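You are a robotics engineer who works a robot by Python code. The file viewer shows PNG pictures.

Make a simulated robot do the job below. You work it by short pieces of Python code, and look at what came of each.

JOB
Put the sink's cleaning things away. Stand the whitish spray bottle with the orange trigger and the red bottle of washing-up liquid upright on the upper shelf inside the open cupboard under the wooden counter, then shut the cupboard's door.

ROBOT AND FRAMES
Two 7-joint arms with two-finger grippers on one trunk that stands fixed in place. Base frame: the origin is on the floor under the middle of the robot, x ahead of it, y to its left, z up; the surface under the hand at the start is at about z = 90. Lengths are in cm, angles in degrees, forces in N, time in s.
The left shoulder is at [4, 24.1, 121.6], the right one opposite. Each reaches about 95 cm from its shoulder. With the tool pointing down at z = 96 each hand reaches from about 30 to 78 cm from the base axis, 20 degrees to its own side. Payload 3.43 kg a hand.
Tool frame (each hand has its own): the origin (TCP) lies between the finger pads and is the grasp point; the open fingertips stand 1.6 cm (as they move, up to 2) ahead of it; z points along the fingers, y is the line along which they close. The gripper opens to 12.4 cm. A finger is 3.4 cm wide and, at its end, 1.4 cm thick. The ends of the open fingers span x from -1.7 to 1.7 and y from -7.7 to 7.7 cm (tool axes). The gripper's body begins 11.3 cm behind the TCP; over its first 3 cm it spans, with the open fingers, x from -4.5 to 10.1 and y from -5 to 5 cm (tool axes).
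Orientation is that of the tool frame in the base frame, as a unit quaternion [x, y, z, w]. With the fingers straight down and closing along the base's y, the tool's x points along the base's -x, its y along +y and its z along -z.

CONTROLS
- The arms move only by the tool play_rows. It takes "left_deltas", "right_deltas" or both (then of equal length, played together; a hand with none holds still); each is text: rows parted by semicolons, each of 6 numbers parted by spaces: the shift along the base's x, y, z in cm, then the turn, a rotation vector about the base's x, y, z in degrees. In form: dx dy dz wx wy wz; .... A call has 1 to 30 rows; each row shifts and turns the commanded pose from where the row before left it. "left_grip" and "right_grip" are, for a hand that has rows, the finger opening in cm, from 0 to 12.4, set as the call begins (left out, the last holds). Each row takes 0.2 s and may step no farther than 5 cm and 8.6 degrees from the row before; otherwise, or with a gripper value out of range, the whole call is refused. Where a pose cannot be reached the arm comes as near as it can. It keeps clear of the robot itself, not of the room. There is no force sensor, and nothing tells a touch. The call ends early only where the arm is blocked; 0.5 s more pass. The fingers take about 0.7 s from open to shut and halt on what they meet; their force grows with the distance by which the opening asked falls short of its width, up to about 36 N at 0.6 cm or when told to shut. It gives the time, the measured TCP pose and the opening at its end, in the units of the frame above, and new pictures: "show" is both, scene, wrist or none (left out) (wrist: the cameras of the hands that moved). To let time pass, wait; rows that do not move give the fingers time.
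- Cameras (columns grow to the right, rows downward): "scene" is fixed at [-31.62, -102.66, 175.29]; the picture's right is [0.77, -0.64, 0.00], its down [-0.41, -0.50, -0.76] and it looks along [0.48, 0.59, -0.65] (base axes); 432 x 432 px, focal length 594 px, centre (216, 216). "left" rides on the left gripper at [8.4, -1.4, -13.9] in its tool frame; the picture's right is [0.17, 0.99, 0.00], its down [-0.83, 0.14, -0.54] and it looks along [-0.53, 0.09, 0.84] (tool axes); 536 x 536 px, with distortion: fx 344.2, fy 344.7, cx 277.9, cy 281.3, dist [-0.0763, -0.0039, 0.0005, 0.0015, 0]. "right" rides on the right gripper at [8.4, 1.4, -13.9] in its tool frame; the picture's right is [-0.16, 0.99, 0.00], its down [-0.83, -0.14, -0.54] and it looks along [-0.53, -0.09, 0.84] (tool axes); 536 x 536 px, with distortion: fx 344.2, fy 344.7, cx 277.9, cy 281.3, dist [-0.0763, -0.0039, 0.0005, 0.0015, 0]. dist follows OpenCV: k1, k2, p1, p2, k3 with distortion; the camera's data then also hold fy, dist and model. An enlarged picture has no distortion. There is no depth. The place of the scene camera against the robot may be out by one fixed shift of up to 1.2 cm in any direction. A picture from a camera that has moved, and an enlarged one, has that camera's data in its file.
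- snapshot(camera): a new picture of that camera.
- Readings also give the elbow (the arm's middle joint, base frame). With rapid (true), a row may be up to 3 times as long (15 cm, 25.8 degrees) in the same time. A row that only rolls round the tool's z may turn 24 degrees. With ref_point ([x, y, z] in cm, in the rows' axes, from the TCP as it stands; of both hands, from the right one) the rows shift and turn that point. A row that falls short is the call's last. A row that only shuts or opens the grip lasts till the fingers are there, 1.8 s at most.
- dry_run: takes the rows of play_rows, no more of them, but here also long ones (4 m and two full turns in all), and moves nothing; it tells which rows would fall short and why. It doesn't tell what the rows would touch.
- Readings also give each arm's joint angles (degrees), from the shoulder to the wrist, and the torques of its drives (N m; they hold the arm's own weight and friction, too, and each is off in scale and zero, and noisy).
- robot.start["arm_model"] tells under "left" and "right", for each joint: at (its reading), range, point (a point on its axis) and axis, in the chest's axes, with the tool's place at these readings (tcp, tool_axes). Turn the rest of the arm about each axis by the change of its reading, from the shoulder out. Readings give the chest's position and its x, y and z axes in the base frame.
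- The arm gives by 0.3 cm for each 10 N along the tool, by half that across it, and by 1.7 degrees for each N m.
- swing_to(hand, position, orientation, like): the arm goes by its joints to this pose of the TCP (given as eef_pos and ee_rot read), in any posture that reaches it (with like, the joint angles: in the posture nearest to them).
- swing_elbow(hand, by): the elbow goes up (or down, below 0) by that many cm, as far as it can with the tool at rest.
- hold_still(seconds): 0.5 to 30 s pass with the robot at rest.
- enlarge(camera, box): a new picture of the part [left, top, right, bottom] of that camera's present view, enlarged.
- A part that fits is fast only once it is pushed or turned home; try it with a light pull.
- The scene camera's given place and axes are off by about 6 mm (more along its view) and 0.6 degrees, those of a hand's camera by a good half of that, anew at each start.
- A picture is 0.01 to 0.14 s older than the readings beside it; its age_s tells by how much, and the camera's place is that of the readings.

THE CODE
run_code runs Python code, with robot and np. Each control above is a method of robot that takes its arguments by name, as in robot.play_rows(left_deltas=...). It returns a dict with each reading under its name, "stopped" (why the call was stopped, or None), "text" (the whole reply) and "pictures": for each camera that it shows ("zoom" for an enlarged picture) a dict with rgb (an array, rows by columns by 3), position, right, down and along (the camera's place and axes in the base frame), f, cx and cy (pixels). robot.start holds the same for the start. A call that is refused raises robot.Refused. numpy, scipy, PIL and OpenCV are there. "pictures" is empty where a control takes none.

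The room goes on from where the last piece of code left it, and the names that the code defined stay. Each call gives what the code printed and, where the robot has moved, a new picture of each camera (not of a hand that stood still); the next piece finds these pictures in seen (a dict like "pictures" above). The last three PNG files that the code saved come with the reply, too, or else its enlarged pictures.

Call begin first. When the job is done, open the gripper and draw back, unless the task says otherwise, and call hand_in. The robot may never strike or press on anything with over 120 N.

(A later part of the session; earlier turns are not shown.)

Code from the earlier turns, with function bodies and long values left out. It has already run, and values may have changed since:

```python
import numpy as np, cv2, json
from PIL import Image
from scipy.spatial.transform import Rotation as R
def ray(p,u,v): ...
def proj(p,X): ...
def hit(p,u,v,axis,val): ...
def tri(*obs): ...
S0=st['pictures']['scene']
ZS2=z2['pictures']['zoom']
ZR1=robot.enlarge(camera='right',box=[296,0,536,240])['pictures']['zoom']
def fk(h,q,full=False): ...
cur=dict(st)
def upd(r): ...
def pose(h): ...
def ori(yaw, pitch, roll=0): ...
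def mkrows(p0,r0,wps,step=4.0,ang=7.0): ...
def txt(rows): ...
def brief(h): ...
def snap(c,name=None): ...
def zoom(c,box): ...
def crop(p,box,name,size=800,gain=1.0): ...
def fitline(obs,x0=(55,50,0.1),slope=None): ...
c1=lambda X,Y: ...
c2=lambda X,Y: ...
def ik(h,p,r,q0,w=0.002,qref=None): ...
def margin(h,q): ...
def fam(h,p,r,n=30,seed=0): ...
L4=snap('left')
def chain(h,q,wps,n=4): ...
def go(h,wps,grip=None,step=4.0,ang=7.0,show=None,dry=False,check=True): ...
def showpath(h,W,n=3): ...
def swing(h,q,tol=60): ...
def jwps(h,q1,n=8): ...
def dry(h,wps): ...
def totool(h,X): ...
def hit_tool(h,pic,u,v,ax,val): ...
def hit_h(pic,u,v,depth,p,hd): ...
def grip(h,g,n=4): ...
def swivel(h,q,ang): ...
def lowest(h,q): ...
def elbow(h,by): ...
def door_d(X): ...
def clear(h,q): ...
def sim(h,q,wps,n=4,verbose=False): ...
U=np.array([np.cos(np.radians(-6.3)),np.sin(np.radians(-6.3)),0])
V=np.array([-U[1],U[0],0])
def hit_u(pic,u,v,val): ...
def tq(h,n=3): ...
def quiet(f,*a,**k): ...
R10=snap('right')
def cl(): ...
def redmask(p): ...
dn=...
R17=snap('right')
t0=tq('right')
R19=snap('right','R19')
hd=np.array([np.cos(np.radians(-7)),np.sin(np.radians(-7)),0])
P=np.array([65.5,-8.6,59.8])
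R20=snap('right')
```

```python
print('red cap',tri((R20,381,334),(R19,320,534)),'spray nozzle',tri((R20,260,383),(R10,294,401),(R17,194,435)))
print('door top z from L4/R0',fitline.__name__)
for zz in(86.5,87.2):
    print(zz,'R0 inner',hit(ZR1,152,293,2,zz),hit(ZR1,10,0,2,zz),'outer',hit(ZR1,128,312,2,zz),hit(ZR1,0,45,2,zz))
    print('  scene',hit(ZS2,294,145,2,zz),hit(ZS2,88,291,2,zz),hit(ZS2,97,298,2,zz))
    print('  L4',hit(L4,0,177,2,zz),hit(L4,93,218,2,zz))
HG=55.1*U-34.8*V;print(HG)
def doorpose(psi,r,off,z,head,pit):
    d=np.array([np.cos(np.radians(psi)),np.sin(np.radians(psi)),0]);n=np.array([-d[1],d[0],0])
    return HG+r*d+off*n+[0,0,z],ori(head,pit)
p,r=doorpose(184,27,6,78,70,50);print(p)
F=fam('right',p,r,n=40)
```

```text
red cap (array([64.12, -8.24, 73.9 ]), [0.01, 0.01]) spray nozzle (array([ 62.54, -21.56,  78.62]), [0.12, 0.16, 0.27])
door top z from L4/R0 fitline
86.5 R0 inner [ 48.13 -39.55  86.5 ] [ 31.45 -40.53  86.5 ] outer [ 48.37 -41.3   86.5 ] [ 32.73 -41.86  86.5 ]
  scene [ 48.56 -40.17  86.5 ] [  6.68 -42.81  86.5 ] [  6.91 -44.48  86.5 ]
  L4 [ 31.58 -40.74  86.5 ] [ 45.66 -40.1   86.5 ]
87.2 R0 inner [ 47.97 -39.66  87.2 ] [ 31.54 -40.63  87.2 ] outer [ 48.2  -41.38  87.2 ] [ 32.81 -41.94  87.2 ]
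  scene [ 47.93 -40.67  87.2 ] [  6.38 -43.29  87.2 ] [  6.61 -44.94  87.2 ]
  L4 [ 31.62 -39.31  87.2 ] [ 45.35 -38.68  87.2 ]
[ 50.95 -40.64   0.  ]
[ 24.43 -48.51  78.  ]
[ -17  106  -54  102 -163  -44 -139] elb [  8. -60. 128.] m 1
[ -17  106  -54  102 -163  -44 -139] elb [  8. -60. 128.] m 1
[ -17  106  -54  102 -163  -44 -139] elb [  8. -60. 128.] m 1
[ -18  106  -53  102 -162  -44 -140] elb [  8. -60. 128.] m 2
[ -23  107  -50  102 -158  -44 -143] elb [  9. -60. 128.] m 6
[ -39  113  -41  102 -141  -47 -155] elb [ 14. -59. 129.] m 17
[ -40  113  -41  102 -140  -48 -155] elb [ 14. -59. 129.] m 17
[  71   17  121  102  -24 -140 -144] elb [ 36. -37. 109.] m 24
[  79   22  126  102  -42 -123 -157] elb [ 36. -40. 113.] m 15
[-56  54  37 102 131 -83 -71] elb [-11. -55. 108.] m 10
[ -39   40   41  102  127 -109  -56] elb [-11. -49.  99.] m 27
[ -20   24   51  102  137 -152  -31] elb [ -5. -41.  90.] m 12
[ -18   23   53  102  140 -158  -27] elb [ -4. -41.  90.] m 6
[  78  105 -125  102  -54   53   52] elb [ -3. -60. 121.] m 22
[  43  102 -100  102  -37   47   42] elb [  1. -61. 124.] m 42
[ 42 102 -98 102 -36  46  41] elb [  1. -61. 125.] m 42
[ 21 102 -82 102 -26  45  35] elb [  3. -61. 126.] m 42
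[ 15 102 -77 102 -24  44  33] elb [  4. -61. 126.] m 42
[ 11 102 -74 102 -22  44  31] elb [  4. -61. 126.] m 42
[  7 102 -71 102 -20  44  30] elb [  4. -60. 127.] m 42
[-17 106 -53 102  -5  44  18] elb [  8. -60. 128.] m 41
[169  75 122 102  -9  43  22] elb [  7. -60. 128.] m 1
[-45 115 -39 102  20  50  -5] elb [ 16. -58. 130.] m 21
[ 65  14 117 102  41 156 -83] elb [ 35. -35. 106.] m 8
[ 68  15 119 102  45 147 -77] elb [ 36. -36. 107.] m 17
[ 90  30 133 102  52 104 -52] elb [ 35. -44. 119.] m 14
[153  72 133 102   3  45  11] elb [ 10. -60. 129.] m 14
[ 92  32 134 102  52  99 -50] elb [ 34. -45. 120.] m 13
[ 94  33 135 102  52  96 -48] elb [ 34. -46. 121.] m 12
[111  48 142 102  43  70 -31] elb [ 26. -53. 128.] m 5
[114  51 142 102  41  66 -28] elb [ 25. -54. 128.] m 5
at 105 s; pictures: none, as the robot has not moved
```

```python
HG=np.array([51.0,-41.1,0])
def seg_d(X,psi):
    d=np.array([np.cos(np.radians(psi)),np.sin(np.radians(psi))]);n=np.array([-d[1],d[0]])
    rel=X[:2]-HG[:2];s=rel@d;o=rel@n
    return np.linalg.norm([max(0,-s,s-45),max(0,o,-1.8-o),max(0,X[2]-87.3)])
def ctr_d(X):
    u=X@U;return min(np.hypot(max(0,51.8-u),max(0,X[2]-90.3,87.5-X[2])),max(0,55.1-u) if X[2]<88 else 99,np.hypot(max(0,60-u),max(0,X[2]-122)))
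def body(h,q):
    t,T,P,_=fk(h,q,True)
    arm=[P[2]+(P[3]-P[2])*s for s in np.linspace(0,1,6)]+[P[3]+(P[5]-P[3])*s for s in np.linspace(0,1,6)]+[t+T@[0,0,-19],t+T@[0,0,-14]]
    return arm,t+T@[8.4,0,-13.9],t
def report(h,q,psi):
    arm,cam,t=body(h,q);P=fk(h,q,True)[2]
    return 'q %s tcp %s elb %s wr %s | door arm %.0f cam %.0f tcp %.0f| ctr arm %.0f cam %.0f tcp %.0f| m %.0f'%(np.round(q).astype(int),t.round(0),P[3].round(0),P[5].round(0),min(seg_d(x,psi) for x in arm),seg_d(cam,psi),seg_d(t,psi),min(ctr_d(x) for x in arm),ctr_d(cam),ctr_d(t),margin(h,q))
def pushpose(psi,off,r=30,z=78):
    s=(184.3-psi)/(184.3-83.7)
    return doorpose(psi,r,off,z,72+(-6.3-72)*s,50+(38-50)*s)
for q00 in([20,102,-82,102,-26,45,35],[-10,104,-60,102,-10,44,20]):
    q,e=ik('right',*pushpose(184.3,6),q00);print(report('right',q,184.3))
    for psi in np.linspace(184.3,83.7,21):
        q,e=ik('right',*pushpose(psi,1.5),q)
        if round((184.3-psi)/5.03)%2==0:print('%.0f e%.1f'%(psi,e),report('right',q,psi))
    print()
```

```text
q [ 21 103 -85 102 -25  47  28] tcp [ 22. -49.  78.] elb [  2. -60. 127.] wr [ 17. -64.  97.] | door arm 14 cam 20 tcp 6| ctr arm 27 cam 28 tcp 27| m 42
184 e0.0 q [ 20 104 -85 110 -24  38  32] tcp [ 21. -45.  78.] elb [  2. -60. 127.] wr [ 16. -60.  97.] | door arm 10 cam 16 tcp 2| ctr arm 28 cam 29 tcp 28| m 34
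174 e0.0 q [ 25 104 -93 120 -10  23  31] tcp [ 21. -40.  78.] elb [  1. -60. 127.] wr [ 14. -54.  96.] | door arm 10 cam 16 tcp 2| ctr arm 30 cam 32 tcp 28| m 24
164 e0.0 q [  44  102 -112  129    6    8   26] tcp [ 22. -34.  78.] elb [ -0. -60. 124.] wr [ 13. -48.  96.] | door arm 11 cam 16 tcp 2| ctr arm 31 cam 34 tcp 28| m 15
154 e0.0 q [  79  101 -146  135  -18   -9   60] tcp [ 23. -29.  78.] elb [ -2. -60. 120.] wr [ 12. -42.  96.] | door arm 11 cam 17 tcp 2| ctr arm 31 cam 35 tcp 27| m 1
144 e0.0 q [  71   85 -145  140  -31  -36   98] tcp [ 26. -25.  78.] elb [  8. -60. 118.] wr [ 13. -36.  95.] | door arm 11 cam 17 tcp 2| ctr arm 30 cam 35 tcp 25| m 2
134 e0.0 q [  64   71 -137  142  -18  -60  110] tcp [ 29. -21.  78.] elb [ 15. -58. 113.] wr [ 14. -30.  95.] | door arm 11 cam 17 tcp 2| ctr arm 28 cam 33 tcp 23| m 2
124 e0.0 q [  58   60 -128  140   -4  -77  118] tcp [ 33. -17.  78.] elb [ 21. -55. 109.] wr [ 17. -25.  95.] | door arm 12 cam 17 tcp 2| ctr arm 26 cam 31 tcp 20| m 4
114 e0.0 q [  55   51 -118  136    8  -89  124] tcp [ 37. -14.  78.] elb [ 24. -51. 106.] wr [ 20. -20.  94.] | door arm 12 cam 17 tcp 2| ctr arm 23 cam 28 tcp 16| m 8
104 e0.0 q [  54   44 -110  130   18  -97  129] tcp [ 42. -12.  78.] elb [ 26. -47. 104.] wr [ 24. -15.  94.] | door arm 12 cam 17 tcp 2| ctr arm 19 cam 25 tcp 12| m 14
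94 e0.0 q [  53   37 -104  122   25 -101  132] tcp [ 48. -11.  78.] elb [ 28. -44. 102.] wr [ 29. -12.  93.] | door arm 12 cam 18 tcp 2| ctr arm 14 cam 21 tcp 7| m 22
84 e0.0 q [  54   32  -99  113   30 -104  134] tcp [ 53. -11.  78.] elb [ 30. -41. 102.] wr [34. -9. 93.] | door arm 13 cam 18 tcp 2| ctr arm 9 cam 16 tcp 1| m 31

q [ -9 105 -63 102  -8  46  15] tcp [ 22. -49.  78.] elb [  7. -60. 128.] wr [ 17. -64.  97.] | door arm 14 cam 20 tcp 6| ctr arm 27 cam 28 tcp 27| m 42
184 e0.0 q [ -8 106 -64 110  -5  37  17] tcp [ 21. -45.  78.] elb [  6. -60. 129.] wr [ 16. -60.  97.] | door arm 10 cam 16 tcp 2| ctr arm 28 cam 29 tcp 28| m 34
174 e0.0 q [  0 105 -73 120  10  24  12] tcp [ 21. -40.  78.] elb [  5. -60. 128.] wr [ 14. -54.  96.] | door arm 10 cam 16 tcp 2| ctr arm 30 cam 32 tcp 28| m 24
164 e0.0 q [ 23 101 -94 129  37  11  -4] tcp [ 22. -34.  78.] elb [  2. -61. 125.] wr [ 13. -48.  96.] | door arm 11 cam 16 tcp 2| ctr arm 31 cam 34 tcp 28| m 15
154 e0.0 q [ 19  96 -91 135 117  17 -83] tcp [ 23. -29.  78.] elb [  4. -61. 122.] wr [ 12. -42.  96.] | door arm 11 cam 17 tcp 2| ctr arm 31 cam 35 tcp 27| m 9
144 e0.0 q [  19   87  -90  140  135   33 -106] tcp [ 26. -25.  78.] elb [  6. -61. 117.] wr [ 13. -36.  95.] | door arm 11 cam 17 tcp 2| ctr arm 30 cam 35 tcp 25| m 4
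134 e0.0 q [  21   77  -90  142  140   51 -116] tcp [ 29. -21.  78.] elb [  8. -59. 111.] wr [ 14. -30.  95.] | door arm 11 cam 17 tcp 2| ctr arm 28 cam 33 tcp 23| m 2
124 e0.0 q [  23   65  -87  140  140   68 -122] tcp [ 33. -17.  78.] elb [ 11. -56. 105.] wr [ 17. -25.  95.] | door arm 12 cam 17 tcp 2| ctr arm 26 cam 31 tcp 20| m 4
114 e0.0 q [  25   55  -84  136  140   81 -125] tcp [ 37. -14.  78.] elb [ 14. -52. 100.] wr [ 20. -20.  94.] | door arm 12 cam 17 tcp 2| ctr arm 23 cam 28 tcp 16| m 8
104 e0.0 q [  28   45  -82  130  139   91 -127] tcp [ 42. -12.  78.] elb [ 18. -48.  97.] wr [ 24. -15.  94.] | door arm 12 cam 17 tcp 2| ctr arm 19 cam 25 tcp 12| m 14
94 e0.0 q [  31   38  -79  122  138   97 -128] tcp [ 48. -11.  78.] elb [ 21. -44.  96.] wr [ 29. -12.  93.] | door arm 12 cam 18 tcp 2| ctr arm 14 cam 21 tcp 7| m 22
84 e0.0 q [  34   32  -76  113  138  101 -127] tcp [ 53. -11.  78.] elb [ 23. -41.  95.] wr [34. -9. 93.] | door arm 13 cam 18 tcp 2| ctr arm 9 cam 16 tcp 1| m 26
at 105 s; pictures: none, as the robot has not moved
```

```python
def mkpush(h0,p0,r0,r1,h1=-12,p1=38,z0=81,z1=78):
    def f(psi,off):
        s=(184.3-psi)/(184.3-83.7)
        return doorpose(psi,r0+(r1-r0)*s,off,z0+(z1-z0)*s,h0+(h1-h0)*s,p0+(p1-p0)*s)
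    return f
for f in (mkpush(50,50,24,24),mkpush(55,45,22,22)):
  for q00 in([55,65,-115,110,0,-50,110],):
    q,e=ik('right',*f(184.3,6),q00);print(e,report('right',q,184.3))
    for psi in np.linspace(184.3,83.7,21):
        q,e=ik('right',*f(psi,1.5),q)
        if round((184.3-psi)/5.03)%4==0:print('%.0f e%.1f'%(psi,e),report('right',q,psi))
    print()
p,r=mkpush(50,50,24,24)(184.3,6)
F=fam('right',p,r,n=40)
```

```text
0.0017192919898346719 q [  51  108 -104  111  -31   32   61] tcp [ 28. -49.  81.] elb [ -3. -60. 126.] wr [ 17. -61. 100.] | door arm 13 cam 17 tcp 6| ctr arm 24 cam 28 tcp 20| m 33
184 e0.0 q [  48  108 -103  119  -32   23   67] tcp [ 27. -44.  81.] elb [ -3. -60. 127.] wr [ 17. -56. 100.] | door arm 9 cam 12 tcp 2| ctr arm 25 cam 28 tcp 21| m 25
164 e0.0 q [  57  104 -118  133  -22   -7   77] tcp [ 28. -36.  80.] elb [ -2. -60. 124.] wr [ 14. -46.  98.] | door arm 10 cam 14 tcp 2| ctr arm 27 cam 32 tcp 22| m 11
144 e0.0 q [  61   87 -127  142  -17  -46  103] tcp [ 31. -28.  80.] elb [  7. -61. 118.] wr [ 15. -36.  97.] | door arm 10 cam 15 tcp 2| ctr arm 27 cam 32 tcp 20| m 2
124 e0.0 q [  55   65 -118  140    3  -80  121] tcp [ 36. -22.  79.] elb [ 18. -56. 110.] wr [ 19. -26.  96.] | door arm 11 cam 16 tcp 2| ctr arm 23 cam 29 tcp 16| m 4
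104 e0.0 q [  52   50 -106  131   20  -98  131] tcp [ 44. -18.  79.] elb [ 24. -50. 105.] wr [ 25. -18.  94.] | door arm 12 cam 17 tcp 2| ctr arm 17 cam 23 tcp 10| m 13
84 e0.0 q [  52   39  -97  116   30 -105  137] tcp [ 52. -17.  78.] elb [ 28. -45. 102.] wr [ 33. -13.  93.] | door arm 12 cam 18 tcp 2| ctr arm 9 cam 16 tcp 1| m 28

0.0019761814480235037 q [  57  104 -107  104  -29   41   51] tcp [ 30. -49.  81.] elb [ -2. -60. 124.] wr [ 20. -63.  98.] | door arm 14 cam 18 tcp 6| ctr arm 22 cam 25 tcp 18| m 40
184 e0.0 q [  55  104 -107  112  -29   33   56] tcp [ 29. -44.  81.] elb [ -2. -60. 124.] wr [ 19. -58.  98.] | door arm 10 cam 14 tcp 2| ctr arm 23 cam 26 tcp 19| m 32
164 e0.0 q [  70  104 -126  128  -13    3   61] tcp [ 29. -37.  80.] elb [ -3. -60. 122.] wr [ 16. -48.  97.] | door arm 10 cam 15 tcp 2| ctr arm 25 cam 29 tcp 20| m 16
144 e0.0 q [  81   89 -146  137  -26  -37  105] tcp [ 32. -29.  80.] elb [  6. -61. 119.] wr [ 16. -38.  96.] | door arm 11 cam 16 tcp 2| ctr arm 25 cam 30 tcp 18| m 1
124 e0.0 q [  69   66 -134  138   -4  -75  126] tcp [ 37. -24.  79.] elb [ 19. -56. 113.] wr [ 20. -28.  95.] | door arm 12 cam 17 tcp 2| ctr arm 22 cam 27 tcp 15| m 6
104 e0.0 q [  63   51 -119  131   18  -95  138] tcp [ 44. -20.  79.] elb [ 26. -51. 109.] wr [ 25. -21.  94.] | door arm 12 cam 17 tcp 2| ctr arm 16 cam 22 tcp 9| m 13
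84 e0.0 q [  61   40 -109  118   32 -103  144] tcp [ 52. -19.  78.] elb [ 30. -46. 106.] wr [ 33. -15.  93.] | door arm 12 cam 18 tcp 2| ctr arm 9 cam 16 tcp 1| m 26

[  14  108  -77  111 -163  -30 -131] elb [  3. -60. 130.] m 1
[  14  108  -77  111 -163  -30 -131] elb [  3. -60. 130.] m 1
[  -2  110  -66  111 -148  -32 -143] elb [  6. -60. 131.] m 16
[  -6  110  -64  111 -144  -33 -146] elb [  7. -59. 131.] m 20
[  -8  110  -63  111 -143  -33 -147] elb [  7. -59. 131.] m 21
[ -20  113  -55  111 -129  -37 -155] elb [ 10. -59. 132.] m 17
[ -21  113  -55  111 -129  -37 -156] elb [ 10. -59. 132.] m 16
[  78   17  122  111  -19 -139 -133] elb [ 37. -38. 113.] m 25
[  91   26  129  111  -45 -114 -152] elb [ 36. -42. 120.] m 18
[-53  45  44 111 121 -80 -50] elb [-14. -51. 105.] m 13
[-65  53  44 111 124 -65 -57] elb [-13. -55. 111.] m 1
[ -24   23   53  111  122 -128  -28] elb [ -8. -41.  91.] m 33
[ -16   18   58  111  128 -146  -18] elb [ -4. -38.  88.] m 18
[ -15   17   58  111  129 -148  -17] elb [ -3. -38.  88.] m 16
[  70   13  117  111    9 -163 -108] elb [ 37. -35. 108.] m 1
[  90  115 -128  111  -65   44   82] elb [ -9. -58. 120.] m 19
[ 41 107 -97 111 -23  31  54] elb [ -2. -60. 127.] m 33
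[ 18 108 -80 111  -2  30  37] elb [  2. -60. 129.] m 33
[ 16 108 -79 111  -1  30  36] elb [  2. -60. 130.] m 33
[ 12 108 -76 111   3  30  33] elb [  3. -60. 130.] m 33
[ -8 110 -63 111  20  33  16] elb [  7. -59. 131.] m 33
[-18 113 -57 111  29  36   8] elb [  9. -59. 132.] m 33
[-34 118 -49 111  42  44  -6] elb [ 14. -58. 133.] m 29
[ 70  13 117 111  42 163 -75] elb [ 37. -35. 108.] m 1
[ 70  13 117 111  43 162 -74] elb [ 37. -35. 108.] m 2
[ 73  14 119 111  49 152 -67] elb [ 37. -36. 110.] m 12
[169  69 119 111  23  34  13] elb [  8. -59. 132.] m 1
[169  69 119 111  23  34  13] elb [  8. -59. 132.] m 1
[ 92  26 129 111  61 112 -46] elb [ 36. -43. 121.] m 18
[ 96  29 131 111  61 105 -43] elb [ 35. -44. 123.] m 16
[103  35 133 111  61  94 -38] elb [ 33. -47. 126.] m 14
[126  51 136 111  55  62 -22] elb [ 23. -54. 132.] m 11
at 105 s; pictures: none, as the robot has not moved
```

```python
def mkpush2(h0,p0,r0,r1,h1=-6,p1=38,z0=81,z1=78,pw=2.0):
    def f(psi,off):
        s=(184.3-psi)/(184.3-83.7)
        return doorpose(psi,r0+(r1-r0)*s,off,z0+(z1-z0)*s,h0+(h1-h0)*s,p0+(p1-p0)*s**pw)
    return f
for f in (mkpush2(70,74,24,26),):
  for q00 in([52,39,-97,116,30,-105,137],[70,45,-125,116,40,-100,137]):
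    q,e=ik('right',*f(83.7,1.5),q00)
    for psi in np.linspace(83.7,184.3,21):
        q,e=ik('right',*f(psi,1.5),q)
        if round((184.3-psi)/5.03)%2==0:print('%.0f e%.1f'%(psi,e),report('right',q,psi))
    q,e=ik('right',*f(184.3,6),q);print(e,report('right',q,184.3))
    p,r=f(184.3,6)
    for dz in(5,10,15):
        q,e=ik('right',p+[0,0,dz],r,q)
    print(e,report('right',q,184.3))
    print()
```

```text
84 e0.0 q [  54   39 -100  117   27  -99  133] tcp [ 52. -15.  78.] elb [ 28. -45. 103.] wr [ 33. -13.  93.] | door arm 13 cam 18 tcp 2| ctr arm 9 cam 16 tcp 1| m 27
94 e0.0 q [  57   45 -103  125   30  -93  126] tcp [ 48. -15.  78.] elb [ 27. -48. 105.] wr [ 30. -16.  96.] | door arm 11 cam 17 tcp 2| ctr arm 12 cam 19 tcp 6| m 19
104 e0.0 q [  59   51 -106  132   32  -86  117] tcp [ 43. -17.  79.] elb [ 25. -51. 108.] wr [ 28. -19.  98.] | door arm 11 cam 17 tcp 2| ctr arm 15 cam 22 tcp 10| m 12
114 e0.0 q [  63   58 -110  137   34  -78  106] tcp [ 39. -18.  79.] elb [ 23. -54. 111.] wr [ 26. -22.  99.] | door arm 10 cam 16 tcp 1| ctr arm 18 cam 24 tcp 14| m 7
124 e0.0 q [  66   66 -113  141   37  -70   91] tcp [ 36. -21.  79.] elb [ 20. -56. 113.] wr [ 25. -26. 101.] | door arm 9 cam 15 tcp 1| ctr arm 20 cam 26 tcp 16| m 3
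134 e0.0 q [  69   75 -117  143   41  -62   74] tcp [ 33. -24.  79.] elb [ 15. -59. 116.] wr [ 24. -30. 102.] | door arm 9 cam 15 tcp 1| ctr arm 22 cam 27 tcp 19| m 1
144 e0.0 q [  72   84 -119  143   50  -55   52] tcp [ 30. -28.  80.] elb [ 10. -60. 118.] wr [ 23. -34. 103.] | door arm 9 cam 14 tcp 1| ctr arm 23 cam 28 tcp 20| m 1
154 e0.0 q [  73   92 -117  141   62  -52   27] tcp [ 28. -32.  80.] elb [  5. -61. 120.] wr [ 23. -38. 103.] | door arm 8 cam 14 tcp 1| ctr arm 23 cam 28 tcp 22| m 3
164 e0.0 q [  73   98 -115  137   76  -52    3] tcp [ 27. -36.  80.] elb [  1. -61. 121.] wr [ 23. -42. 104.] | door arm 8 cam 14 tcp 1| ctr arm 23 cam 27 tcp 22| m 7
174 e0.0 q [  74  102 -112  132   89  -54  -19] tcp [ 27. -40.  81.] elb [ -1. -60. 122.] wr [ 24. -46. 104.] | door arm 9 cam 13 tcp 1| ctr arm 23 cam 25 tcp 22| m 12
184 e0.0 q [  75  104 -110  125  101  -58  -38] tcp [ 27. -44.  81.] elb [ -2. -60. 122.] wr [ 25. -51. 105.] | door arm 9 cam 13 tcp 1| ctr arm 21 cam 23 tcp 21| m 19
0.0003390614433976467 q [  76  105 -109  118  109  -59  -47] tcp [ 28. -49.  81.] elb [ -3. -60. 122.] wr [ 25. -55. 105.] | door arm 12 cam 18 tcp 6| ctr arm 20 cam 22 tcp 20| m 26
0.00026124607703219044 q [ 76 114 -85 125 130 -87 -36] tcp [ 28. -49.  96.] elb [ -8. -59. 125.] wr [ 25. -55. 120.] | door arm 24 cam 26 tcp 11| ctr arm 28 cam 28 tcp 20| m 19

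84 e0.0 q [  68   35 -117  117   33 -100  146] tcp [ 52. -15.  78.] elb [ 33. -43. 109.] wr [ 33. -13.  93.] | door arm 13 cam 18 tcp 1| ctr arm 9 cam 16 tcp 1| m 26
94 e0.0 q [  72   40 -121  125   32  -92  139] tcp [ 48. -15.  78.] elb [ 32. -46. 111.] wr [ 30. -16.  96.] | door arm 11 cam 17 tcp 2| ctr arm 12 cam 19 tcp 6| m 19
104 e0.0 q [  77   46 -126  132   32  -84  130] tcp [ 43. -17.  79.] elb [ 30. -48. 113.] wr [ 28. -19.  98.] | door arm 11 cam 17 tcp 2| ctr arm 15 cam 22 tcp 10| m 12
114 e0.0 q [  81   52 -132  137   31  -75  119] tcp [ 39. -18.  79.] elb [ 28. -51. 116.] wr [ 26. -22.  99.] | door arm 10 cam 16 tcp 1| ctr arm 18 cam 24 tcp 14| m 7
124 e0.0 q [  88   59 -139  141   30  -66  105] tcp [ 36. -21.  79.] elb [ 25. -54. 118.] wr [ 25. -26. 101.] | door arm 9 cam 15 tcp 1| ctr arm 20 cam 26 tcp 16| m 3
134 e0.0 q [  95   67 -146  143   33  -56   86] tcp [ 33. -24.  79.] elb [ 20. -57. 120.] wr [ 24. -30. 102.] | door arm 9 cam 15 tcp 1| ctr arm 22 cam 27 tcp 19| m 1
144 e0.0 q [  98   80 -146  143   46  -52   57] tcp [ 30. -28.  80.] elb [ 12. -60. 120.] wr [ 23. -34. 103.] | door arm 9 cam 14 tcp 1| ctr arm 23 cam 28 tcp 20| m 1
154 e0.0 q [ 100   93 -144  141   63  -54   26] tcp [ 28. -32.  80.] elb [  5. -61. 119.] wr [ 23. -38. 103.] | door arm 8 cam 14 tcp 1| ctr arm 23 cam 28 tcp 22| m 3
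164 e0.0 q [  99  102 -137  137   79  -58    1] tcp [ 27. -36.  80.] elb [ -1. -60. 118.] wr [ 23. -42. 104.] | door arm 8 cam 14 tcp 1| ctr arm 23 cam 27 tcp 22| m 7
174 e0.0 q [  98  106 -132  132   91  -63  -18] tcp [ 27. -40.  81.] elb [ -3. -60. 118.] wr [ 24. -46. 104.] | door arm 9 cam 13 tcp 1| ctr arm 23 cam 25 tcp 22| m 12
184 e0.0 q [  99  108 -128  125  102  -67  -35] tcp [ 27. -44.  81.] elb [ -4. -60. 118.] wr [ 25. -51. 105.] | door arm 9 cam 13 tcp 1| ctr arm 21 cam 23 tcp 21| m 19
0.0002629400058129199 q [ 100  109 -127  118  108  -70  -44] tcp [ 28. -49.  81.] elb [ -5. -60. 118.] wr [ 25. -55. 105.] | door arm 12 cam 18 tcp 6| ctr arm 20 cam 22 tcp 20| m 20
0.0002756463101239235 q [ 97 114 -98 125 130 -98 -30] tcp [ 28. -49.  96.] elb [ -8. -59. 120.] wr [ 25. -55. 120.] | door arm 24 cam 26 tcp 11| ctr arm 28 cam 28 tcp 20| m 19
at 105 s; pictures: none, as the robot has not moved
```

```python
def simrep(q,wps,psi=184.3,n=4,every=2):
    p0,r0=fk('right',q);r0=R.from_matrix(r0)
    for p1,r1 in wps:
        p1=np.array(p1,float);dr=(r1*r0.inv()).as_rotvec()
        for i in range(1,n+1):
            q,e=ik('right',p0+(p1-p0)*i/n,R.from_rotvec(dr*i/n)*r0,q)
            if i%every==0:print('e%.1f'%e,report('right',q,psi))
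        p0,r0=p1,r1
    return q
upw=[([44,-9,80],ori(-22,20)),([45,-8,99],ori(-20,20)),([58,-11,107],ori(0,20))]
q=simrep(np.array(cur['right_joint angles']),upw,every=4)
t,T,P,_=fk('right',q,True)
sg=1 if fk('right',swivel('right',q,10),True)[2][3][1]<P[3][1] else -1
for i in range(5):
    q=swivel('right',q,sg*12);print('sw',report('right',q,184.3))
f=mkpush2(70,72,21,28,z0=80,z1=78)
ps,rs=f(184.3,7)
tr=[([52,-22,103],ori(10,48)),([43,-36,100],ori(40,66)),(ps+[0,-1,17],rs),(ps,rs)]
q=simrep(q,tr)
for psi in np.linspace(184.3,83.7,21):
    q,e=ik('right',*f(psi,2.2),q)
    if round((184.3-psi)/5.03)%2==0:print('%.0f e%.1f'%(psi,e),report('right',q,psi))
```

```text
e0.0 q [-12   3 -45 111 -46 -85  95] tcp [44. -9. 80.] elb [ -1. -24.  85.] wr [23. -0. 88.] | door arm 20 cam 38 tcp 31| ctr arm 20 cam 25 tcp 10| m 26
e0.0 q [  -4   -9  -47  133  -35 -100   67] tcp [45. -8. 99.] elb [  3. -16.  86.] wr [ 23.  -0. 107.] | door arm 26 cam 39 tcp 34| ctr arm 23 cam 22 tcp 11| m 11
e0.0 q [  17   -7  -22  132    9 -100   43] tcp [ 58. -11. 107.] elb [ 18. -19.  88.] wr [ 35. -11. 115.] | door arm 23 cam 33 tcp 35| ctr arm 14 cam 16 tcp 1| m 12
sw q [  22    3  -28  132   15 -105   56] tcp [ 58. -11. 107.] elb [ 20. -25.  89.] wr [ 35. -11. 115.] | door arm 17 cam 33 tcp 35| ctr arm 14 cam 16 tcp 1| m 12
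sw q [  27   12  -34  132   21 -110   69] tcp [ 58. -11. 107.] elb [ 23. -30.  91.] wr [ 35. -11. 115.] | door arm 12 cam 33 tcp 35| ctr arm 14 cam 16 tcp 1| m 12
sw q [  34   20  -42  132   27 -114   82] tcp [ 58. -11. 107.] elb [ 26. -35.  94.] wr [ 35. -11. 115.] | door arm 9 cam 33 tcp 35| ctr arm 14 cam 16 tcp 1| m 12
sw q [  43   27  -51  132   33 -116   94] tcp [ 58. -11. 107.] elb [ 28. -39.  98.] wr [ 35. -11. 115.] | door arm 11 cam 33 tcp 35| ctr arm 14 cam 16 tcp 1| m 12
sw q [  53   33  -62  132   38 -117  106] tcp [ 58. -11. 107.] elb [ 31. -42. 103.] wr [ 35. -11. 115.] | door arm 16 cam 33 tcp 35| ctr arm 14 cam 16 tcp 1| m 12
e0.0 q [  54   45  -55  137   61 -113  101] tcp [ 55. -16. 105.] elb [ 27. -48. 107.] wr [ 35. -18. 119.] | door arm 20 cam 29 tcp 29| ctr arm 15 cam 19 tcp 4| m 7
e0.0 q [  54   58  -50  137   81 -105   89] tcp [ 52. -22. 103.] elb [ 23. -54. 111.] wr [ 36. -25. 121.] | door arm 26 cam 26 tcp 23| ctr arm 15 cam 21 tcp 6| m 7
e0.0 q [ 48  76 -43 135  95 -86  55] tcp [ 48. -29. 102.] elb [ 14. -59. 116.] wr [ 35. -34. 122.] | door arm 27 cam 22 tcp 18| ctr arm 16 cam 22 tcp 10| m 9
e0.0 q [ 45  90 -43 128 114 -80  21] tcp [ 43. -36. 100.] elb [  7. -61. 121.] wr [ 35. -42. 122.] | door arm 25 cam 22 tcp 13| ctr arm 17 cam 23 tcp 11| m 16
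e0.0 q [ 47 105 -55 125 127 -72 -17] tcp [ 37. -43.  99.] elb [  0. -60. 128.] wr [ 32. -50. 121.] | door arm 25 cam 24 tcp 11| ctr arm 21 cam 25 tcp 13| m 19
e0.0 q [ 51 113 -65 118 136 -77 -47] tcp [ 31. -51.  97.] elb [ -4. -59. 130.] wr [ 28. -58. 120.] | door arm 26 cam 28 tcp 13| ctr arm 25 cam 26 tcp 17| m 26
e0.0 q [ 49 107 -76 117 125 -63 -52] tcp [ 31. -50.  89.] elb [ -1. -60. 127.] wr [ 28. -57. 112.] | door arm 18 cam 22 tcp 8| ctr arm 20 cam 21 tcp 16| m 27
e0.0 q [ 45 100 -84 112 116 -51 -56] tcp [ 31. -50.  80.] elb [  2. -61. 124.] wr [ 28. -57. 103.] | door arm 12 cam 18 tcp 7| ctr arm 17 cam 19 tcp 18| m 32
184 e0.0 q [ 45  99 -83 119 107 -49 -44] tcp [ 30. -45.  80.] elb [  3. -61. 124.] wr [ 28. -52. 103.] | door arm 9 cam 14 tcp 2| ctr arm 18 cam 20 tcp 18| m 25
174 e0.0 q [ 44  99 -85 127  93 -45 -25] tcp [ 29. -41.  80.] elb [  3. -61. 124.] wr [ 26. -48. 103.] | door arm 9 cam 14 tcp 2| ctr arm 20 cam 23 tcp 20| m 17
164 e0.0 q [ 44  97 -87 133  78 -43  -2] tcp [ 29. -37.  80.] elb [  3. -61. 123.] wr [ 24. -44. 103.] | door arm 9 cam 14 tcp 2| ctr arm 21 cam 25 tcp 21| m 11
154 e0.0 q [ 44  93 -89 138  62 -45  22] tcp [ 29. -33.  79.] elb [  5. -61. 120.] wr [ 23. -39. 102.] | door arm 9 cam 15 tcp 2| ctr arm 22 cam 27 tcp 21| m 6
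144 e0.0 q [ 42  86 -89 141  50 -52  46] tcp [ 30. -29.  79.] elb [  8. -60. 117.] wr [ 23. -35. 102.] | door arm 9 cam 15 tcp 2| ctr arm 22 cam 28 tcp 20| m 3
134 e0.0 q [ 40  78 -87 142  41 -61  66] tcp [ 32. -25.  79.] elb [ 11. -59. 114.] wr [ 23. -31. 101.] | door arm 9 cam 16 tcp 2| ctr arm 22 cam 28 tcp 19| m 2
124 e0.0 q [ 38  69 -85 141  37 -72  82] tcp [ 35. -21.  79.] elb [ 14. -57. 109.] wr [ 24. -27. 100.] | door arm 10 cam 16 tcp 2| ctr arm 21 cam 27 tcp 17| m 3
114 e0.0 q [ 36  60 -83 138  34 -82  94] tcp [ 39. -18.  79.] elb [ 17. -54. 105.] wr [ 25. -22.  99.] | door arm 10 cam 17 tcp 2| ctr arm 19 cam 25 tcp 15| m 6
104 e0.0 q [ 35  51 -80 133  30 -90 103] tcp [ 43. -16.  78.] elb [ 19. -51. 101.] wr [ 27. -18.  97.] | door arm 11 cam 17 tcp 2| ctr arm 16 cam 23 tcp 11| m 11
94 e0.0 q [ 34  43 -78 125  26 -96 110] tcp [ 47. -14.  78.] elb [ 21. -47.  98.] wr [ 30. -14.  95.] | door arm 12 cam 18 tcp 2| ctr arm 13 cam 20 tcp 7| m 19
84 e0.0 q [  34   35  -76  116   20 -100  115] tcp [ 52. -13.  78.] elb [ 22. -43.  96.] wr [ 33. -11.  93.] | door arm 13 cam 18 tcp 2| ctr arm 10 cam 17 tcp 2| m 28
at 105 s; pictures: none, as the robot has not moved
```

```python
upw=[([44,-10,80],ori(-22,20)),([45,-9,99],ori(-20,20)),([52,-10,108],ori(-10,17)),([58,-12,116],ori(4,15))]
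q=simrep(np.array(cur['right_joint angles']),upw,every=4)
for i in range(5):
    q=swivel('right',q,sg*12);print('sw',report('right',q,184.3))
go('right',upw[:2],grip=0.0,step=3.5);cl()
go('right',upw[2:],step=3.5);cl()
```

```text
e0.0 q [-12   4 -45 112 -45 -85  95] tcp [ 44. -10.  80.] elb [ -1. -24.  85.] wr [23. -1. 88.] | door arm 20 cam 37 tcp 30| ctr arm 20 cam 25 tcp 10| m 27
e0.0 q [  -4   -8  -46  134  -34 -100   67] tcp [45. -9. 99.] elb [  3. -17.  86.] wr [ 23.  -1. 107.] | door arm 25 cam 38 tcp 33| ctr arm 23 cam 22 tcp 11| m 10
e0.0 q [  11  -12  -34  137  -12 -103   49] tcp [ 52. -10. 108.] elb [ 13. -15.  87.] wr [ 29.  -6. 115.] | door arm 26 cam 37 tcp 36| ctr arm 21 cam 20 tcp 7| m 7
e0.0 q [  26  -13  -15  136   19 -109   34] tcp [ 58. -12. 116.] elb [ 23. -15.  91.] wr [ 34. -14. 122.] | door arm 26 cam 36 tcp 40| ctr arm 14 cam 16 tcp 1| m 8
sw q [  30   -3  -20  136   25 -113   48] tcp [ 58. -12. 116.] elb [ 25. -21.  91.] wr [ 34. -14. 122.] | door arm 20 cam 36 tcp 40| ctr arm 14 cam 16 tcp 1| m 8
sw q [  34    7  -26  136   30 -116   61] tcp [ 58. -12. 116.] elb [ 27. -27.  93.] wr [ 34. -14. 122.] | door arm 15 cam 36 tcp 40| ctr arm 14 cam 16 tcp 1| m 8
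sw q [  39   16  -32  136   36 -117   73] tcp [ 58. -12. 116.] elb [ 29. -33.  96.] wr [ 34. -14. 122.] | door arm 12 cam 36 tcp 40| ctr arm 14 cam 16 tcp 1| m 8
sw q [  46   25  -40  136   40 -118   85] tcp [ 58. -12. 116.] elb [ 30. -38. 100.] wr [ 34. -14. 122.] | door arm 13 cam 36 tcp 40| ctr arm 14 cam 16 tcp 1| m 8
sw q [  54   32  -50  136   44 -117   96] tcp [ 58. -12. 116.] elb [ 31. -42. 104.] wr [ 34. -14. 122.] | door arm 17 cam 36 tcp 40| ctr arm 14 cam 16 tcp 1| m 8
err [-0.11  0.14  0.14] [-0.16  0.13 -0.23]
right tcp [44.89 -8.86 99.14] yaw -20.3 pitch 20.1 gap 0.0 q [-2.0, -6.2, -47.4, 133.8, -31.0, -105.1, 70.0] elb [4.96, -18.0, 85.3] tq [5.34, -5.7, 1.01, 9.93, -0.96, 0.26, -0.07] t 108.2
   clearance 24.4
err [ 0.03  0.06 -0.16] [-0.21  0.2   0.03]
right tcp [ 58.03 -11.94 115.84] yaw 4.0 pitch 15.2 gap 0.0 q [28.0, -7.8, -17.7, 135.9, 21.6, -110.7, 41.1] elb [23.48, -18.42, 90.73] tq [12.47, -2.67, 1.48, 6.98, -0.27, 0.85, -0.1] t 110.1
   clearance 23.9
at 110 s; pictures: scene, right
```

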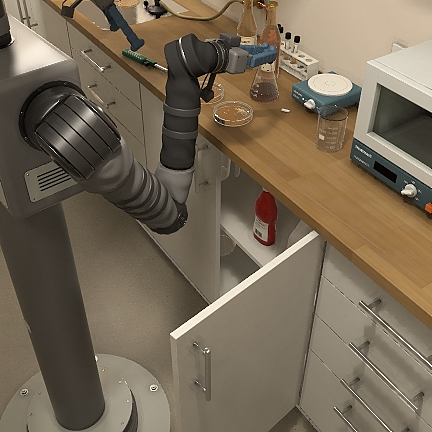

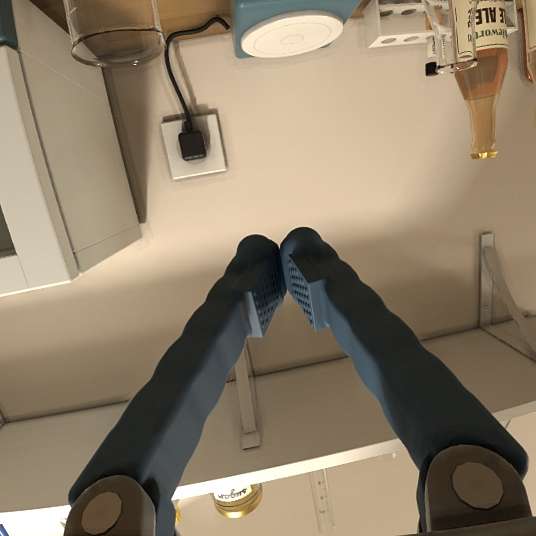

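```python
elbow('right',4);cl()
elbow('right',15);cl()
tr=[([52,-22,105],ori(10,46)),([43,-36,101],ori(40,66)),(ps+[0,-1,17],rs),(ps,rs)]
q=simrep(np.array(cur['right_joint angles']),tr)
print(dry('right',tr+[f(p_,2.2) for p_ in np.linspace(184.3,83.7,21)]))
```

```text
elbow None
right tcp [ 58.02 -11.93 115.81] yaw 3.9 pitch 15.0 gap 0.0 q [37.2, 13.3, -30.5, 135.9, 33.3, -116.8, 69.1] elb [27.94, -30.96, 94.42] tq [13.95, 0.54, 4.79, 6.45, -0.71, 0.24, -0.05] t 111.4
   clearance 12.8
elbow None
right tcp [ 57.92 -11.94 115.9 ] yaw 3.6 pitch 14.8 gap 0.0 q [64.1, 37.7, -61.0, 136.0, 46.8, -115.3, 105.5] elb [32.25, -44.42, 109.54] tq [15.03, 2.55, 7.36, 3.13, -1.37, -0.25, -0.06] t 113.0
   clearance 22.4
e0.0 q [  63   49  -57  139   65 -110  101] tcp [ 55. -17. 110.] elb [ 28. -50. 111.] wr [ 34. -19. 123.] | door arm 25 cam 31 tcp 32| ctr arm 15 cam 19 tcp 3| m 5
e0.0 q [  61   60  -55  138   81 -102   91] tcp [ 52. -22. 105.] elb [ 23. -55. 113.] wr [ 35. -25. 123.] | door arm 28 cam 27 tcp 25| ctr arm 15 cam 21 tcp 6| m 6
e0.0 q [ 56  78 -49 135  96 -84  55] tcp [ 48. -29. 103.] elb [ 13. -59. 118.] wr [ 35. -34. 123.] | door arm 28 cam 23 tcp 19| ctr arm 16 cam 22 tcp 10| m 9
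e0.0 q [ 53  89 -50 128 116 -82  22] tcp [ 43. -36. 101.] elb [  7. -61. 122.] wr [ 35. -42. 123.] | door arm 26 cam 23 tcp 14| ctr arm 17 cam 23 tcp 12| m 16
e0.0 q [ 54 104 -60 125 127 -76 -15] tcp [ 37. -43.  99.] elb [  0. -60. 126.] wr [ 32. -50. 122.] | door arm 25 cam 24 tcp 12| ctr arm 21 cam 25 tcp 14| m 19
e0.0 q [ 57 112 -69 118 135 -80 -45] tcp [ 31. -51.  97.] elb [ -4. -59. 128.] wr [ 28. -58. 120.] | door arm 26 cam 28 tcp 13| ctr arm 25 cam 26 tcp 17| m 26
e0.0 q [ 55 107 -80 117 124 -66 -50] tcp [ 31. -50.  89.] elb [ -2. -60. 126.] wr [ 28. -57. 112.] | door arm 18 cam 22 tcp 8| ctr arm 20 cam 21 tcp 16| m 27
e0.0 q [ 51 100 -89 112 116 -52 -55] tcp [ 31. -50.  80.] elb [  2. -61. 124.] wr [ 28. -57. 103.] | door arm 12 cam 18 tcp 7| ctr arm 17 cam 19 tcp 18| m 32
every row is in reach
at 113 s; pictures: scene
```

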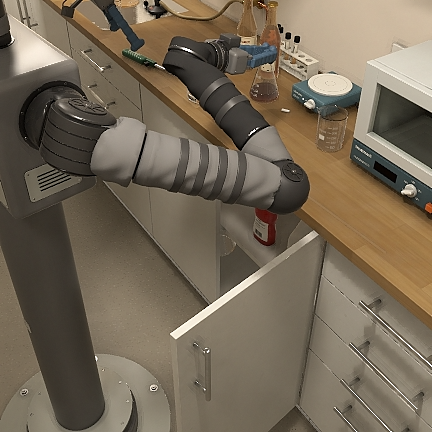

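```python
go('right',tr[:3],step=3,ang=6);cl()
R21=snap('right','R21')
go('right',tr[3:],step=3,ang=6);cl()
R22=snap('right')
```

```text
err [-0.05 -0.06  0.16] [ 0.18  0.01 -0.03]
right tcp [ 30.53 -50.71  97.16] yaw 70.2 pitch 71.8 gap 0.0 q [53.1, 112.2, -66.7, 118.2, 136.3, -78.2, -46.1] elb [-4.45, -59.07, 129.13] tq [2.47, 11.35, 8.44, -0.9, 0.18, 0.13, -0.1] t 117.3
   clearance 36.8
err [-0.    0.11  0.11] [ 0.12  0.13 -0.18]
right tcp [ 30.58 -49.54  80.11] yaw 70.3 pitch 71.9 gap 0.0 q [46.0, 99.5, -84.2, 111.8, 116.4, -51.2, -55.3] elb [2.06, -61.04, 123.8] tq [3.97, 13.09, 7.01, 2.41, 0.18, 0.23, -0.05] t 119.0
   clearance 21.9
at 119 s; pictures: scene, right, R21.png
```

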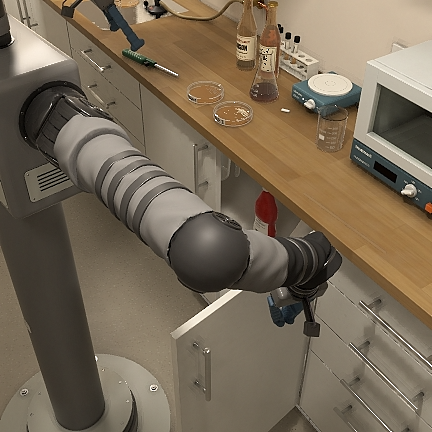

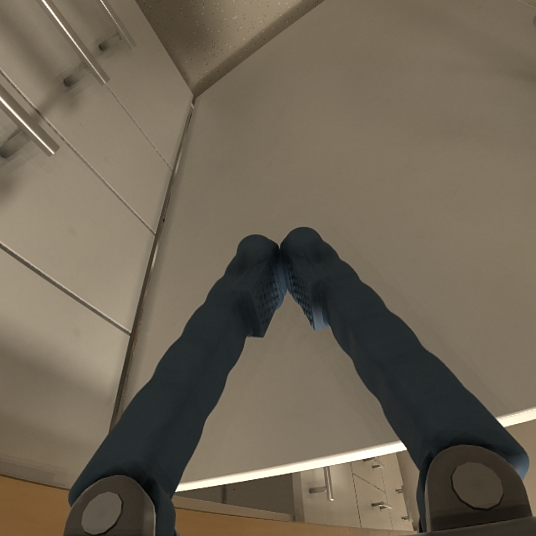

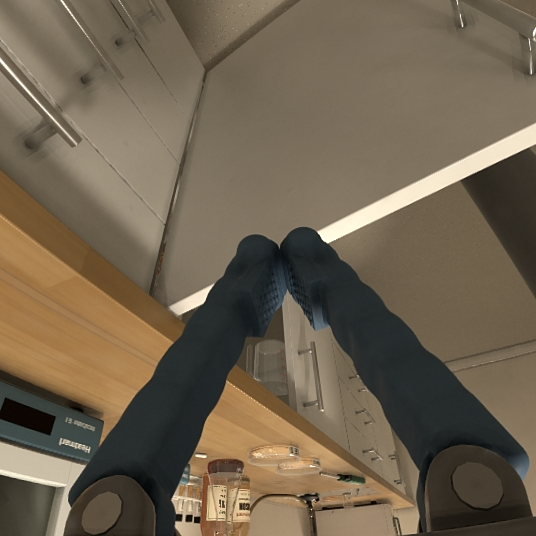

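```python
go('right',[f(184.3,2.2)],step=0.8)
go('right',[f(p_,2.2) for p_ in np.linspace(184.3,174,6)[1:]],step=1.0,ang=3)
go('right',[f(p_,2.2) for p_ in np.linspace(174,154,11)[1:]],step=1.2,ang=3)
R23=snap('right')
```

```text
err [-0.08  0.02 -0.05] [ 0.12  0.13 -0.18]
right tcp [ 30.14 -44.85  79.95] yaw 70.3 pitch 71.9 gap 0.0 q [44.4, 98.7, -83.0, 119.3, 106.9, -49.3, -43.7] elb [2.63, -61.3, 123.73] tq [4.1, 12.06, 6.98, 3.23, 0.16, 0.36, -0.1] t 120.8
err [-0.05  0.01  0.01] [-0.05 -0.22 -0.03]
right tcp [ 29.12 -41.01  79.81] yaw 61.5 pitch 71.6 gap 0.0 q [42.4, 98.7, -84.0, 127.0, 92.1, -44.1, -23.8] elb [2.37, -60.73, 123.45] tq [4.13, 11.78, 7.01, 3.54, 0.27, 0.18, -0.07] t 122.3
err [-0.09  0.09  0.19] [-0.14  0.12  0.39]
right tcp [ 29.18 -32.86  79.59] yaw 47.5 pitch 69.1 gap 0.0 q [41.1, 92.3, -86.2, 137.9, 61.6, -46.1, 23.1] elb [5.23, -60.76, 120.49] tq [3.92, 10.9, 5.57, 6.62, -0.2, 0.33, -0.07] t 125.0
at 125 s; pictures: scene, right
```

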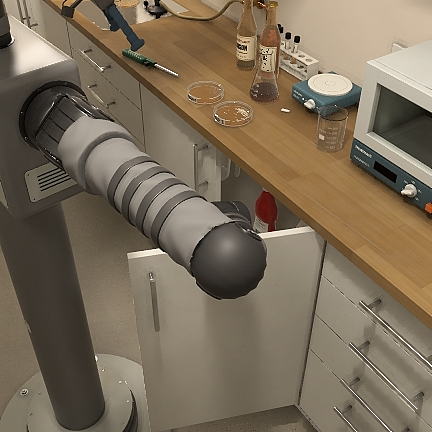

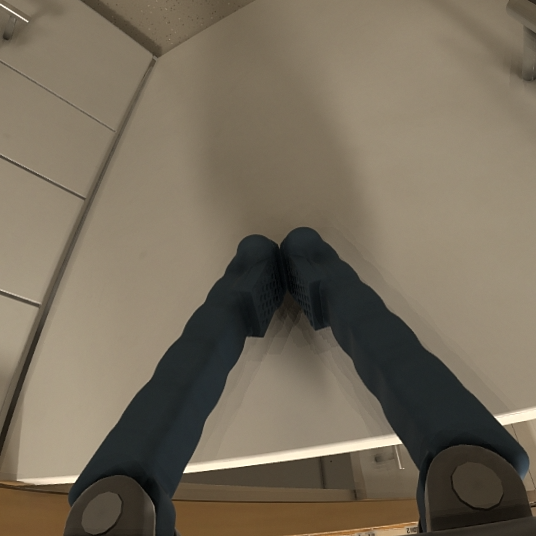

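```python
X=hit(seen['scene'],129,258,2,87);print(X,np.degrees(np.arctan2(*(X-HG)[[1,0]])),np.linalg.norm((X-HG)[:2]))
go('right',[f(p_,2.2) for p_ in np.linspace(154,124,13)[1:]],step=1.4,ang=3.5)
go('right',[f(p_,2.2) for p_ in np.linspace(124,96,14)[1:]],step=1.4,ang=3.5)
R24=snap('right')
ZS7=zoom('scene',[120,110,340,330])
```

```text
[ 11.54 -21.33  87.  ] 153.39393461615506 44.13661801338716
err [-0.06 -0.14  0.08] [-0.05  0.2  -0.05]
right tcp [ 35.03 -21.58  78.88] yaw 24.5 pitch 60.0 gap 0.0 q [40.7, 68.9, -87.8, 141.2, 37.0, -71.9, 82.5] elb [14.85, -57.16, 109.46] tq [7.11, 7.7, 6.05, 9.59, -0.71, -0.02, -0.1] t 128.0
err [-0.09 -0.05  0.14] [-0.04  0.1   0.16]
right tcp [ 45.88 -14.38  78.38] yaw 3.4 pitch 45.9 gap 0.0 q [36.7, 44.7, -81.6, 127.3, 27.6, -95.5, 110.6] elb [21.44, -47.93, 99.07] tq [9.91, 3.89, 6.54, 9.29, -1.17, -0.2, -0.13] t 131.3
at 131 s; pictures: scene, right, 254_zoom.png
```

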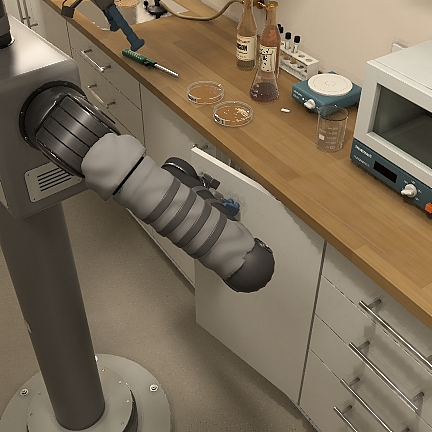

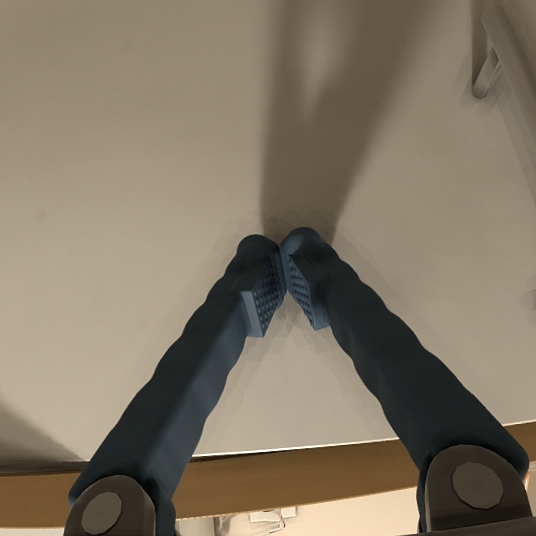

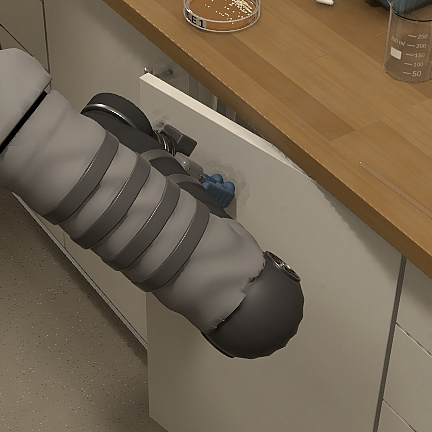

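```python
X=hit(ZS7,140,77,2,87);print(X,np.degrees(np.arctan2(*(X-HG)[[1,0]])))
go('right',[f(p_,2.2) for p_ in np.linspace(96,87,10)[1:]],step=1.0,ang=3)
def force(h,dt):
    t,T,P,A=fk(h,cur[h+'_joint angles'],True)
    J=np.array([np.cross(A[i],(t-P[i])/100) for i in range(7)])
    return np.linalg.lstsq(J,dt,rcond=None)[0]
t0=tq('right');r87=f(87,2.2)[1];p87=f(87,2.2)[0];print(p87@U)
for d in (0.5,0.9,1.2,1.5,1.8,2.1,2.4):
    quiet(go,'right',[(p87+d*U,r87)])
    t=tq('right',2);F=force('right',t-t0);print(d,'u %.2f'%(pose('right')[0]@U),t,F)
    if F@U>8:break
R25=snap('right')
ZS8=zoom('scene',[170,110,350,290])
```

```text
[46.87  2.79 87.  ] 95.37306465874488
err [-0.19 -0.04  0.  ] [0.12 0.36 0.02]
right tcp [ 50.07 -13.29  78.07] yaw -3.4 pitch 40.6 gap 0.0 q [36.0, 37.9, -79.5, 119.4, 23.2, -99.3, 115.8] elb [22.39, -44.13, 96.97] tq [11.23, 3.1, 6.46, 9.56, -1.29, -0.28, -0.12] t 133.8
51.40716214497104
0.5 u 51.81 [11.88  3.11  6.6   9.32 -1.19 -0.34 -0.14] [ 2.07  0.78 -1.32]
0.9 u 52.05 [11.89  3.27  6.55  9.38 -1.14 -0.33 -0.11] [ 1.71  0.51 -1.04]
1.2 u 52.57 [11.93  2.83  6.6   9.53 -1.12 -0.33 -0.12] [ 1.93  1.14 -1.08]
1.5 u 52.79 [12.13  3.14  6.54  9.28 -1.08 -0.34 -0.11] [ 2.36  0.8  -1.34]
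1.8 u 53.09 [12.28  2.66  6.62  9.15 -1.13 -0.34 -0.12] [ 3.53  1.66 -2.03]
2.1 u 53.37 [12.68  2.75  7.08  8.97 -1.36 -0.4  -0.11] [ 4.53  1.58 -1.91]
2.4 u 53.40 [14.8   2.81  8.57  7.1  -2.7  -0.63 -0.14] [12.45  2.47 -4.42]
at 143 s; pictures: scene, right, 282_zoom.png
```

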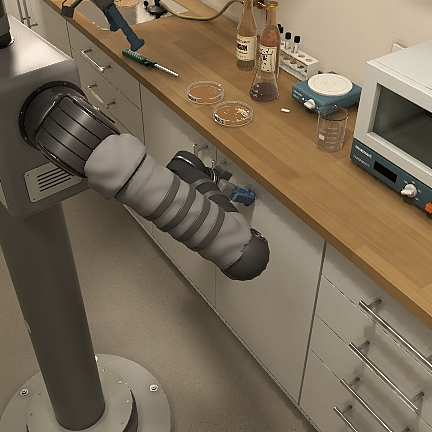

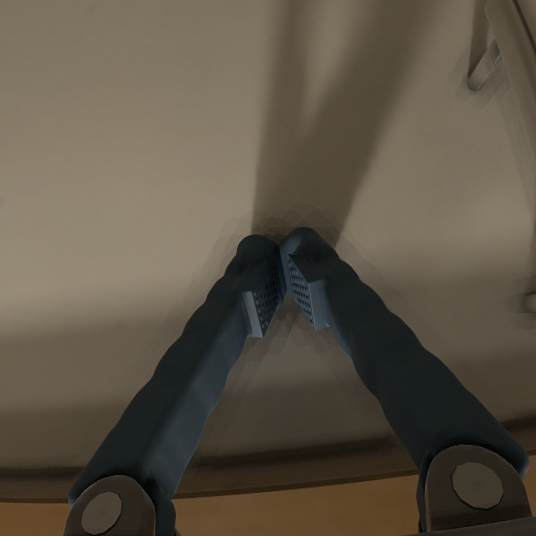

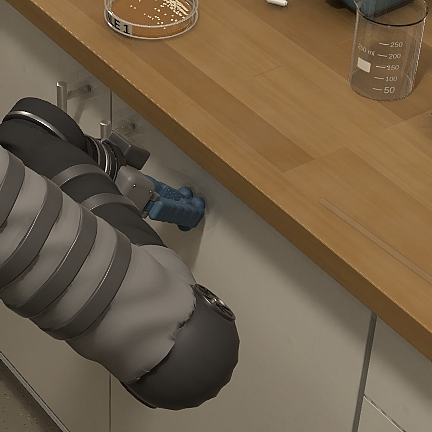

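```python
go('right',[(p87-3*U,r87)],step=1.0)
go('right',[([42,-8,76],ori(-5,48))],step=2.5,ang=4)
grip('right',12.4,4)
upd(robot.hold_still(seconds=3))
R26=snap('right')
ZR26=zoom('right',[236,0,536,300])
ZS9=zoom('scene',[150,110,370,330])
L7=snap('left','L7')
```

```text
err [-0.16 -0.02  0.01] [-0.15  0.12  0.02]
right tcp [ 47.11 -12.94  78.08] yaw -3.6 pitch 40.3 gap 0.0 q [33.0, 38.0, -80.2, 123.0, 21.6, -103.7, 118.1] elb [21.06, -44.2, 96.2] tq [10.16, 3.62, 6.36, 10.51, -1.27, -0.51, -0.04] t 144.4
err [0.15 0.01 0.04] [ 0.01 -0.13 -0.15]
right tcp [42.15 -7.99 76.04] yaw -5.1 pitch 47.9 gap 0.0 q [27.2, 29.3, -78.1, 122.9, 29.4, -116.2, 121.8] elb [20.01, -39.51, 92.07] tq [8.99, 1.5, 5.36, 11.03, -0.95, -0.5, -0.11] t 146.0
None
right tcp [42.14 -8.   76.03] yaw -5.1 pitch 47.9 gap 12.36 q [27.3, 29.4, -78.3, 122.9, 29.5, -116.2, 121.9] elb [19.75, -39.57, 92.29] tq [9.29, 0.9, 5.39, 10.82, -1.02, -0.43, -0.11] t 147.8
at 151 s; pictures: scene, right, L7.png
```

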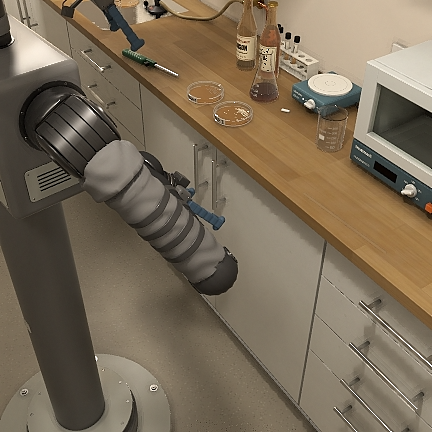

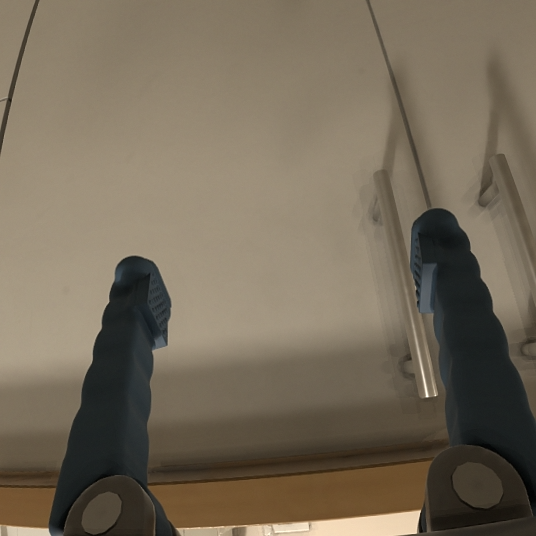

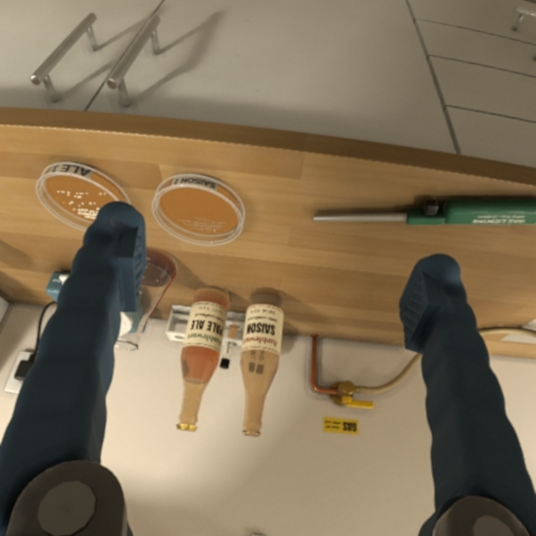

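```python
for nm,obs in dict(right_top=[(R26,428,396),(L7,36,80)],right_bot=[(R26,381,172),(L7,92,17)],left_bot=[(R26,497,156),(L7,156,19)]).items():
    X,e=tri(*obs);print(nm,X,e,'u %.2f'%(X@U))
go('right',[([37,-9,77],ori(-8,55))],step=2.5,ang=4)
S9=snap('scene')
a=np.hstack([S0['rgb'][0:260,150:432],S9['rgb'][0:260,150:432]])
Image.fromarray(a).resize((a.shape[1]*2,a.shape[0]*2),Image.BICUBIC).save('cmp.png')
```

```text
right_top [51.01 -0.8  83.03] [0.01, 0.01] u 50.79
right_bot [50.99 -0.7  66.61] [0.02, 0.02] u 50.76
left_bot [52.04  8.48 66.42] [0.09, 0.09] u 50.80
err [-0.11  0.    0.08] [0.06 0.01 0.2 ]
right tcp [36.89 -9.   77.08] yaw -7.7 pitch 55.0 gap 12.36 q [20.0, 28.8, -71.9, 130.1, 39.3, -128.6, 125.6] elb [16.4, -39.49, 90.58] tq [7.18, 0.78, 4.94, 10.94, -0.75, -0.47, -0.05] t 152.0
at 152 s; pictures: scene, right, cmp.png
```

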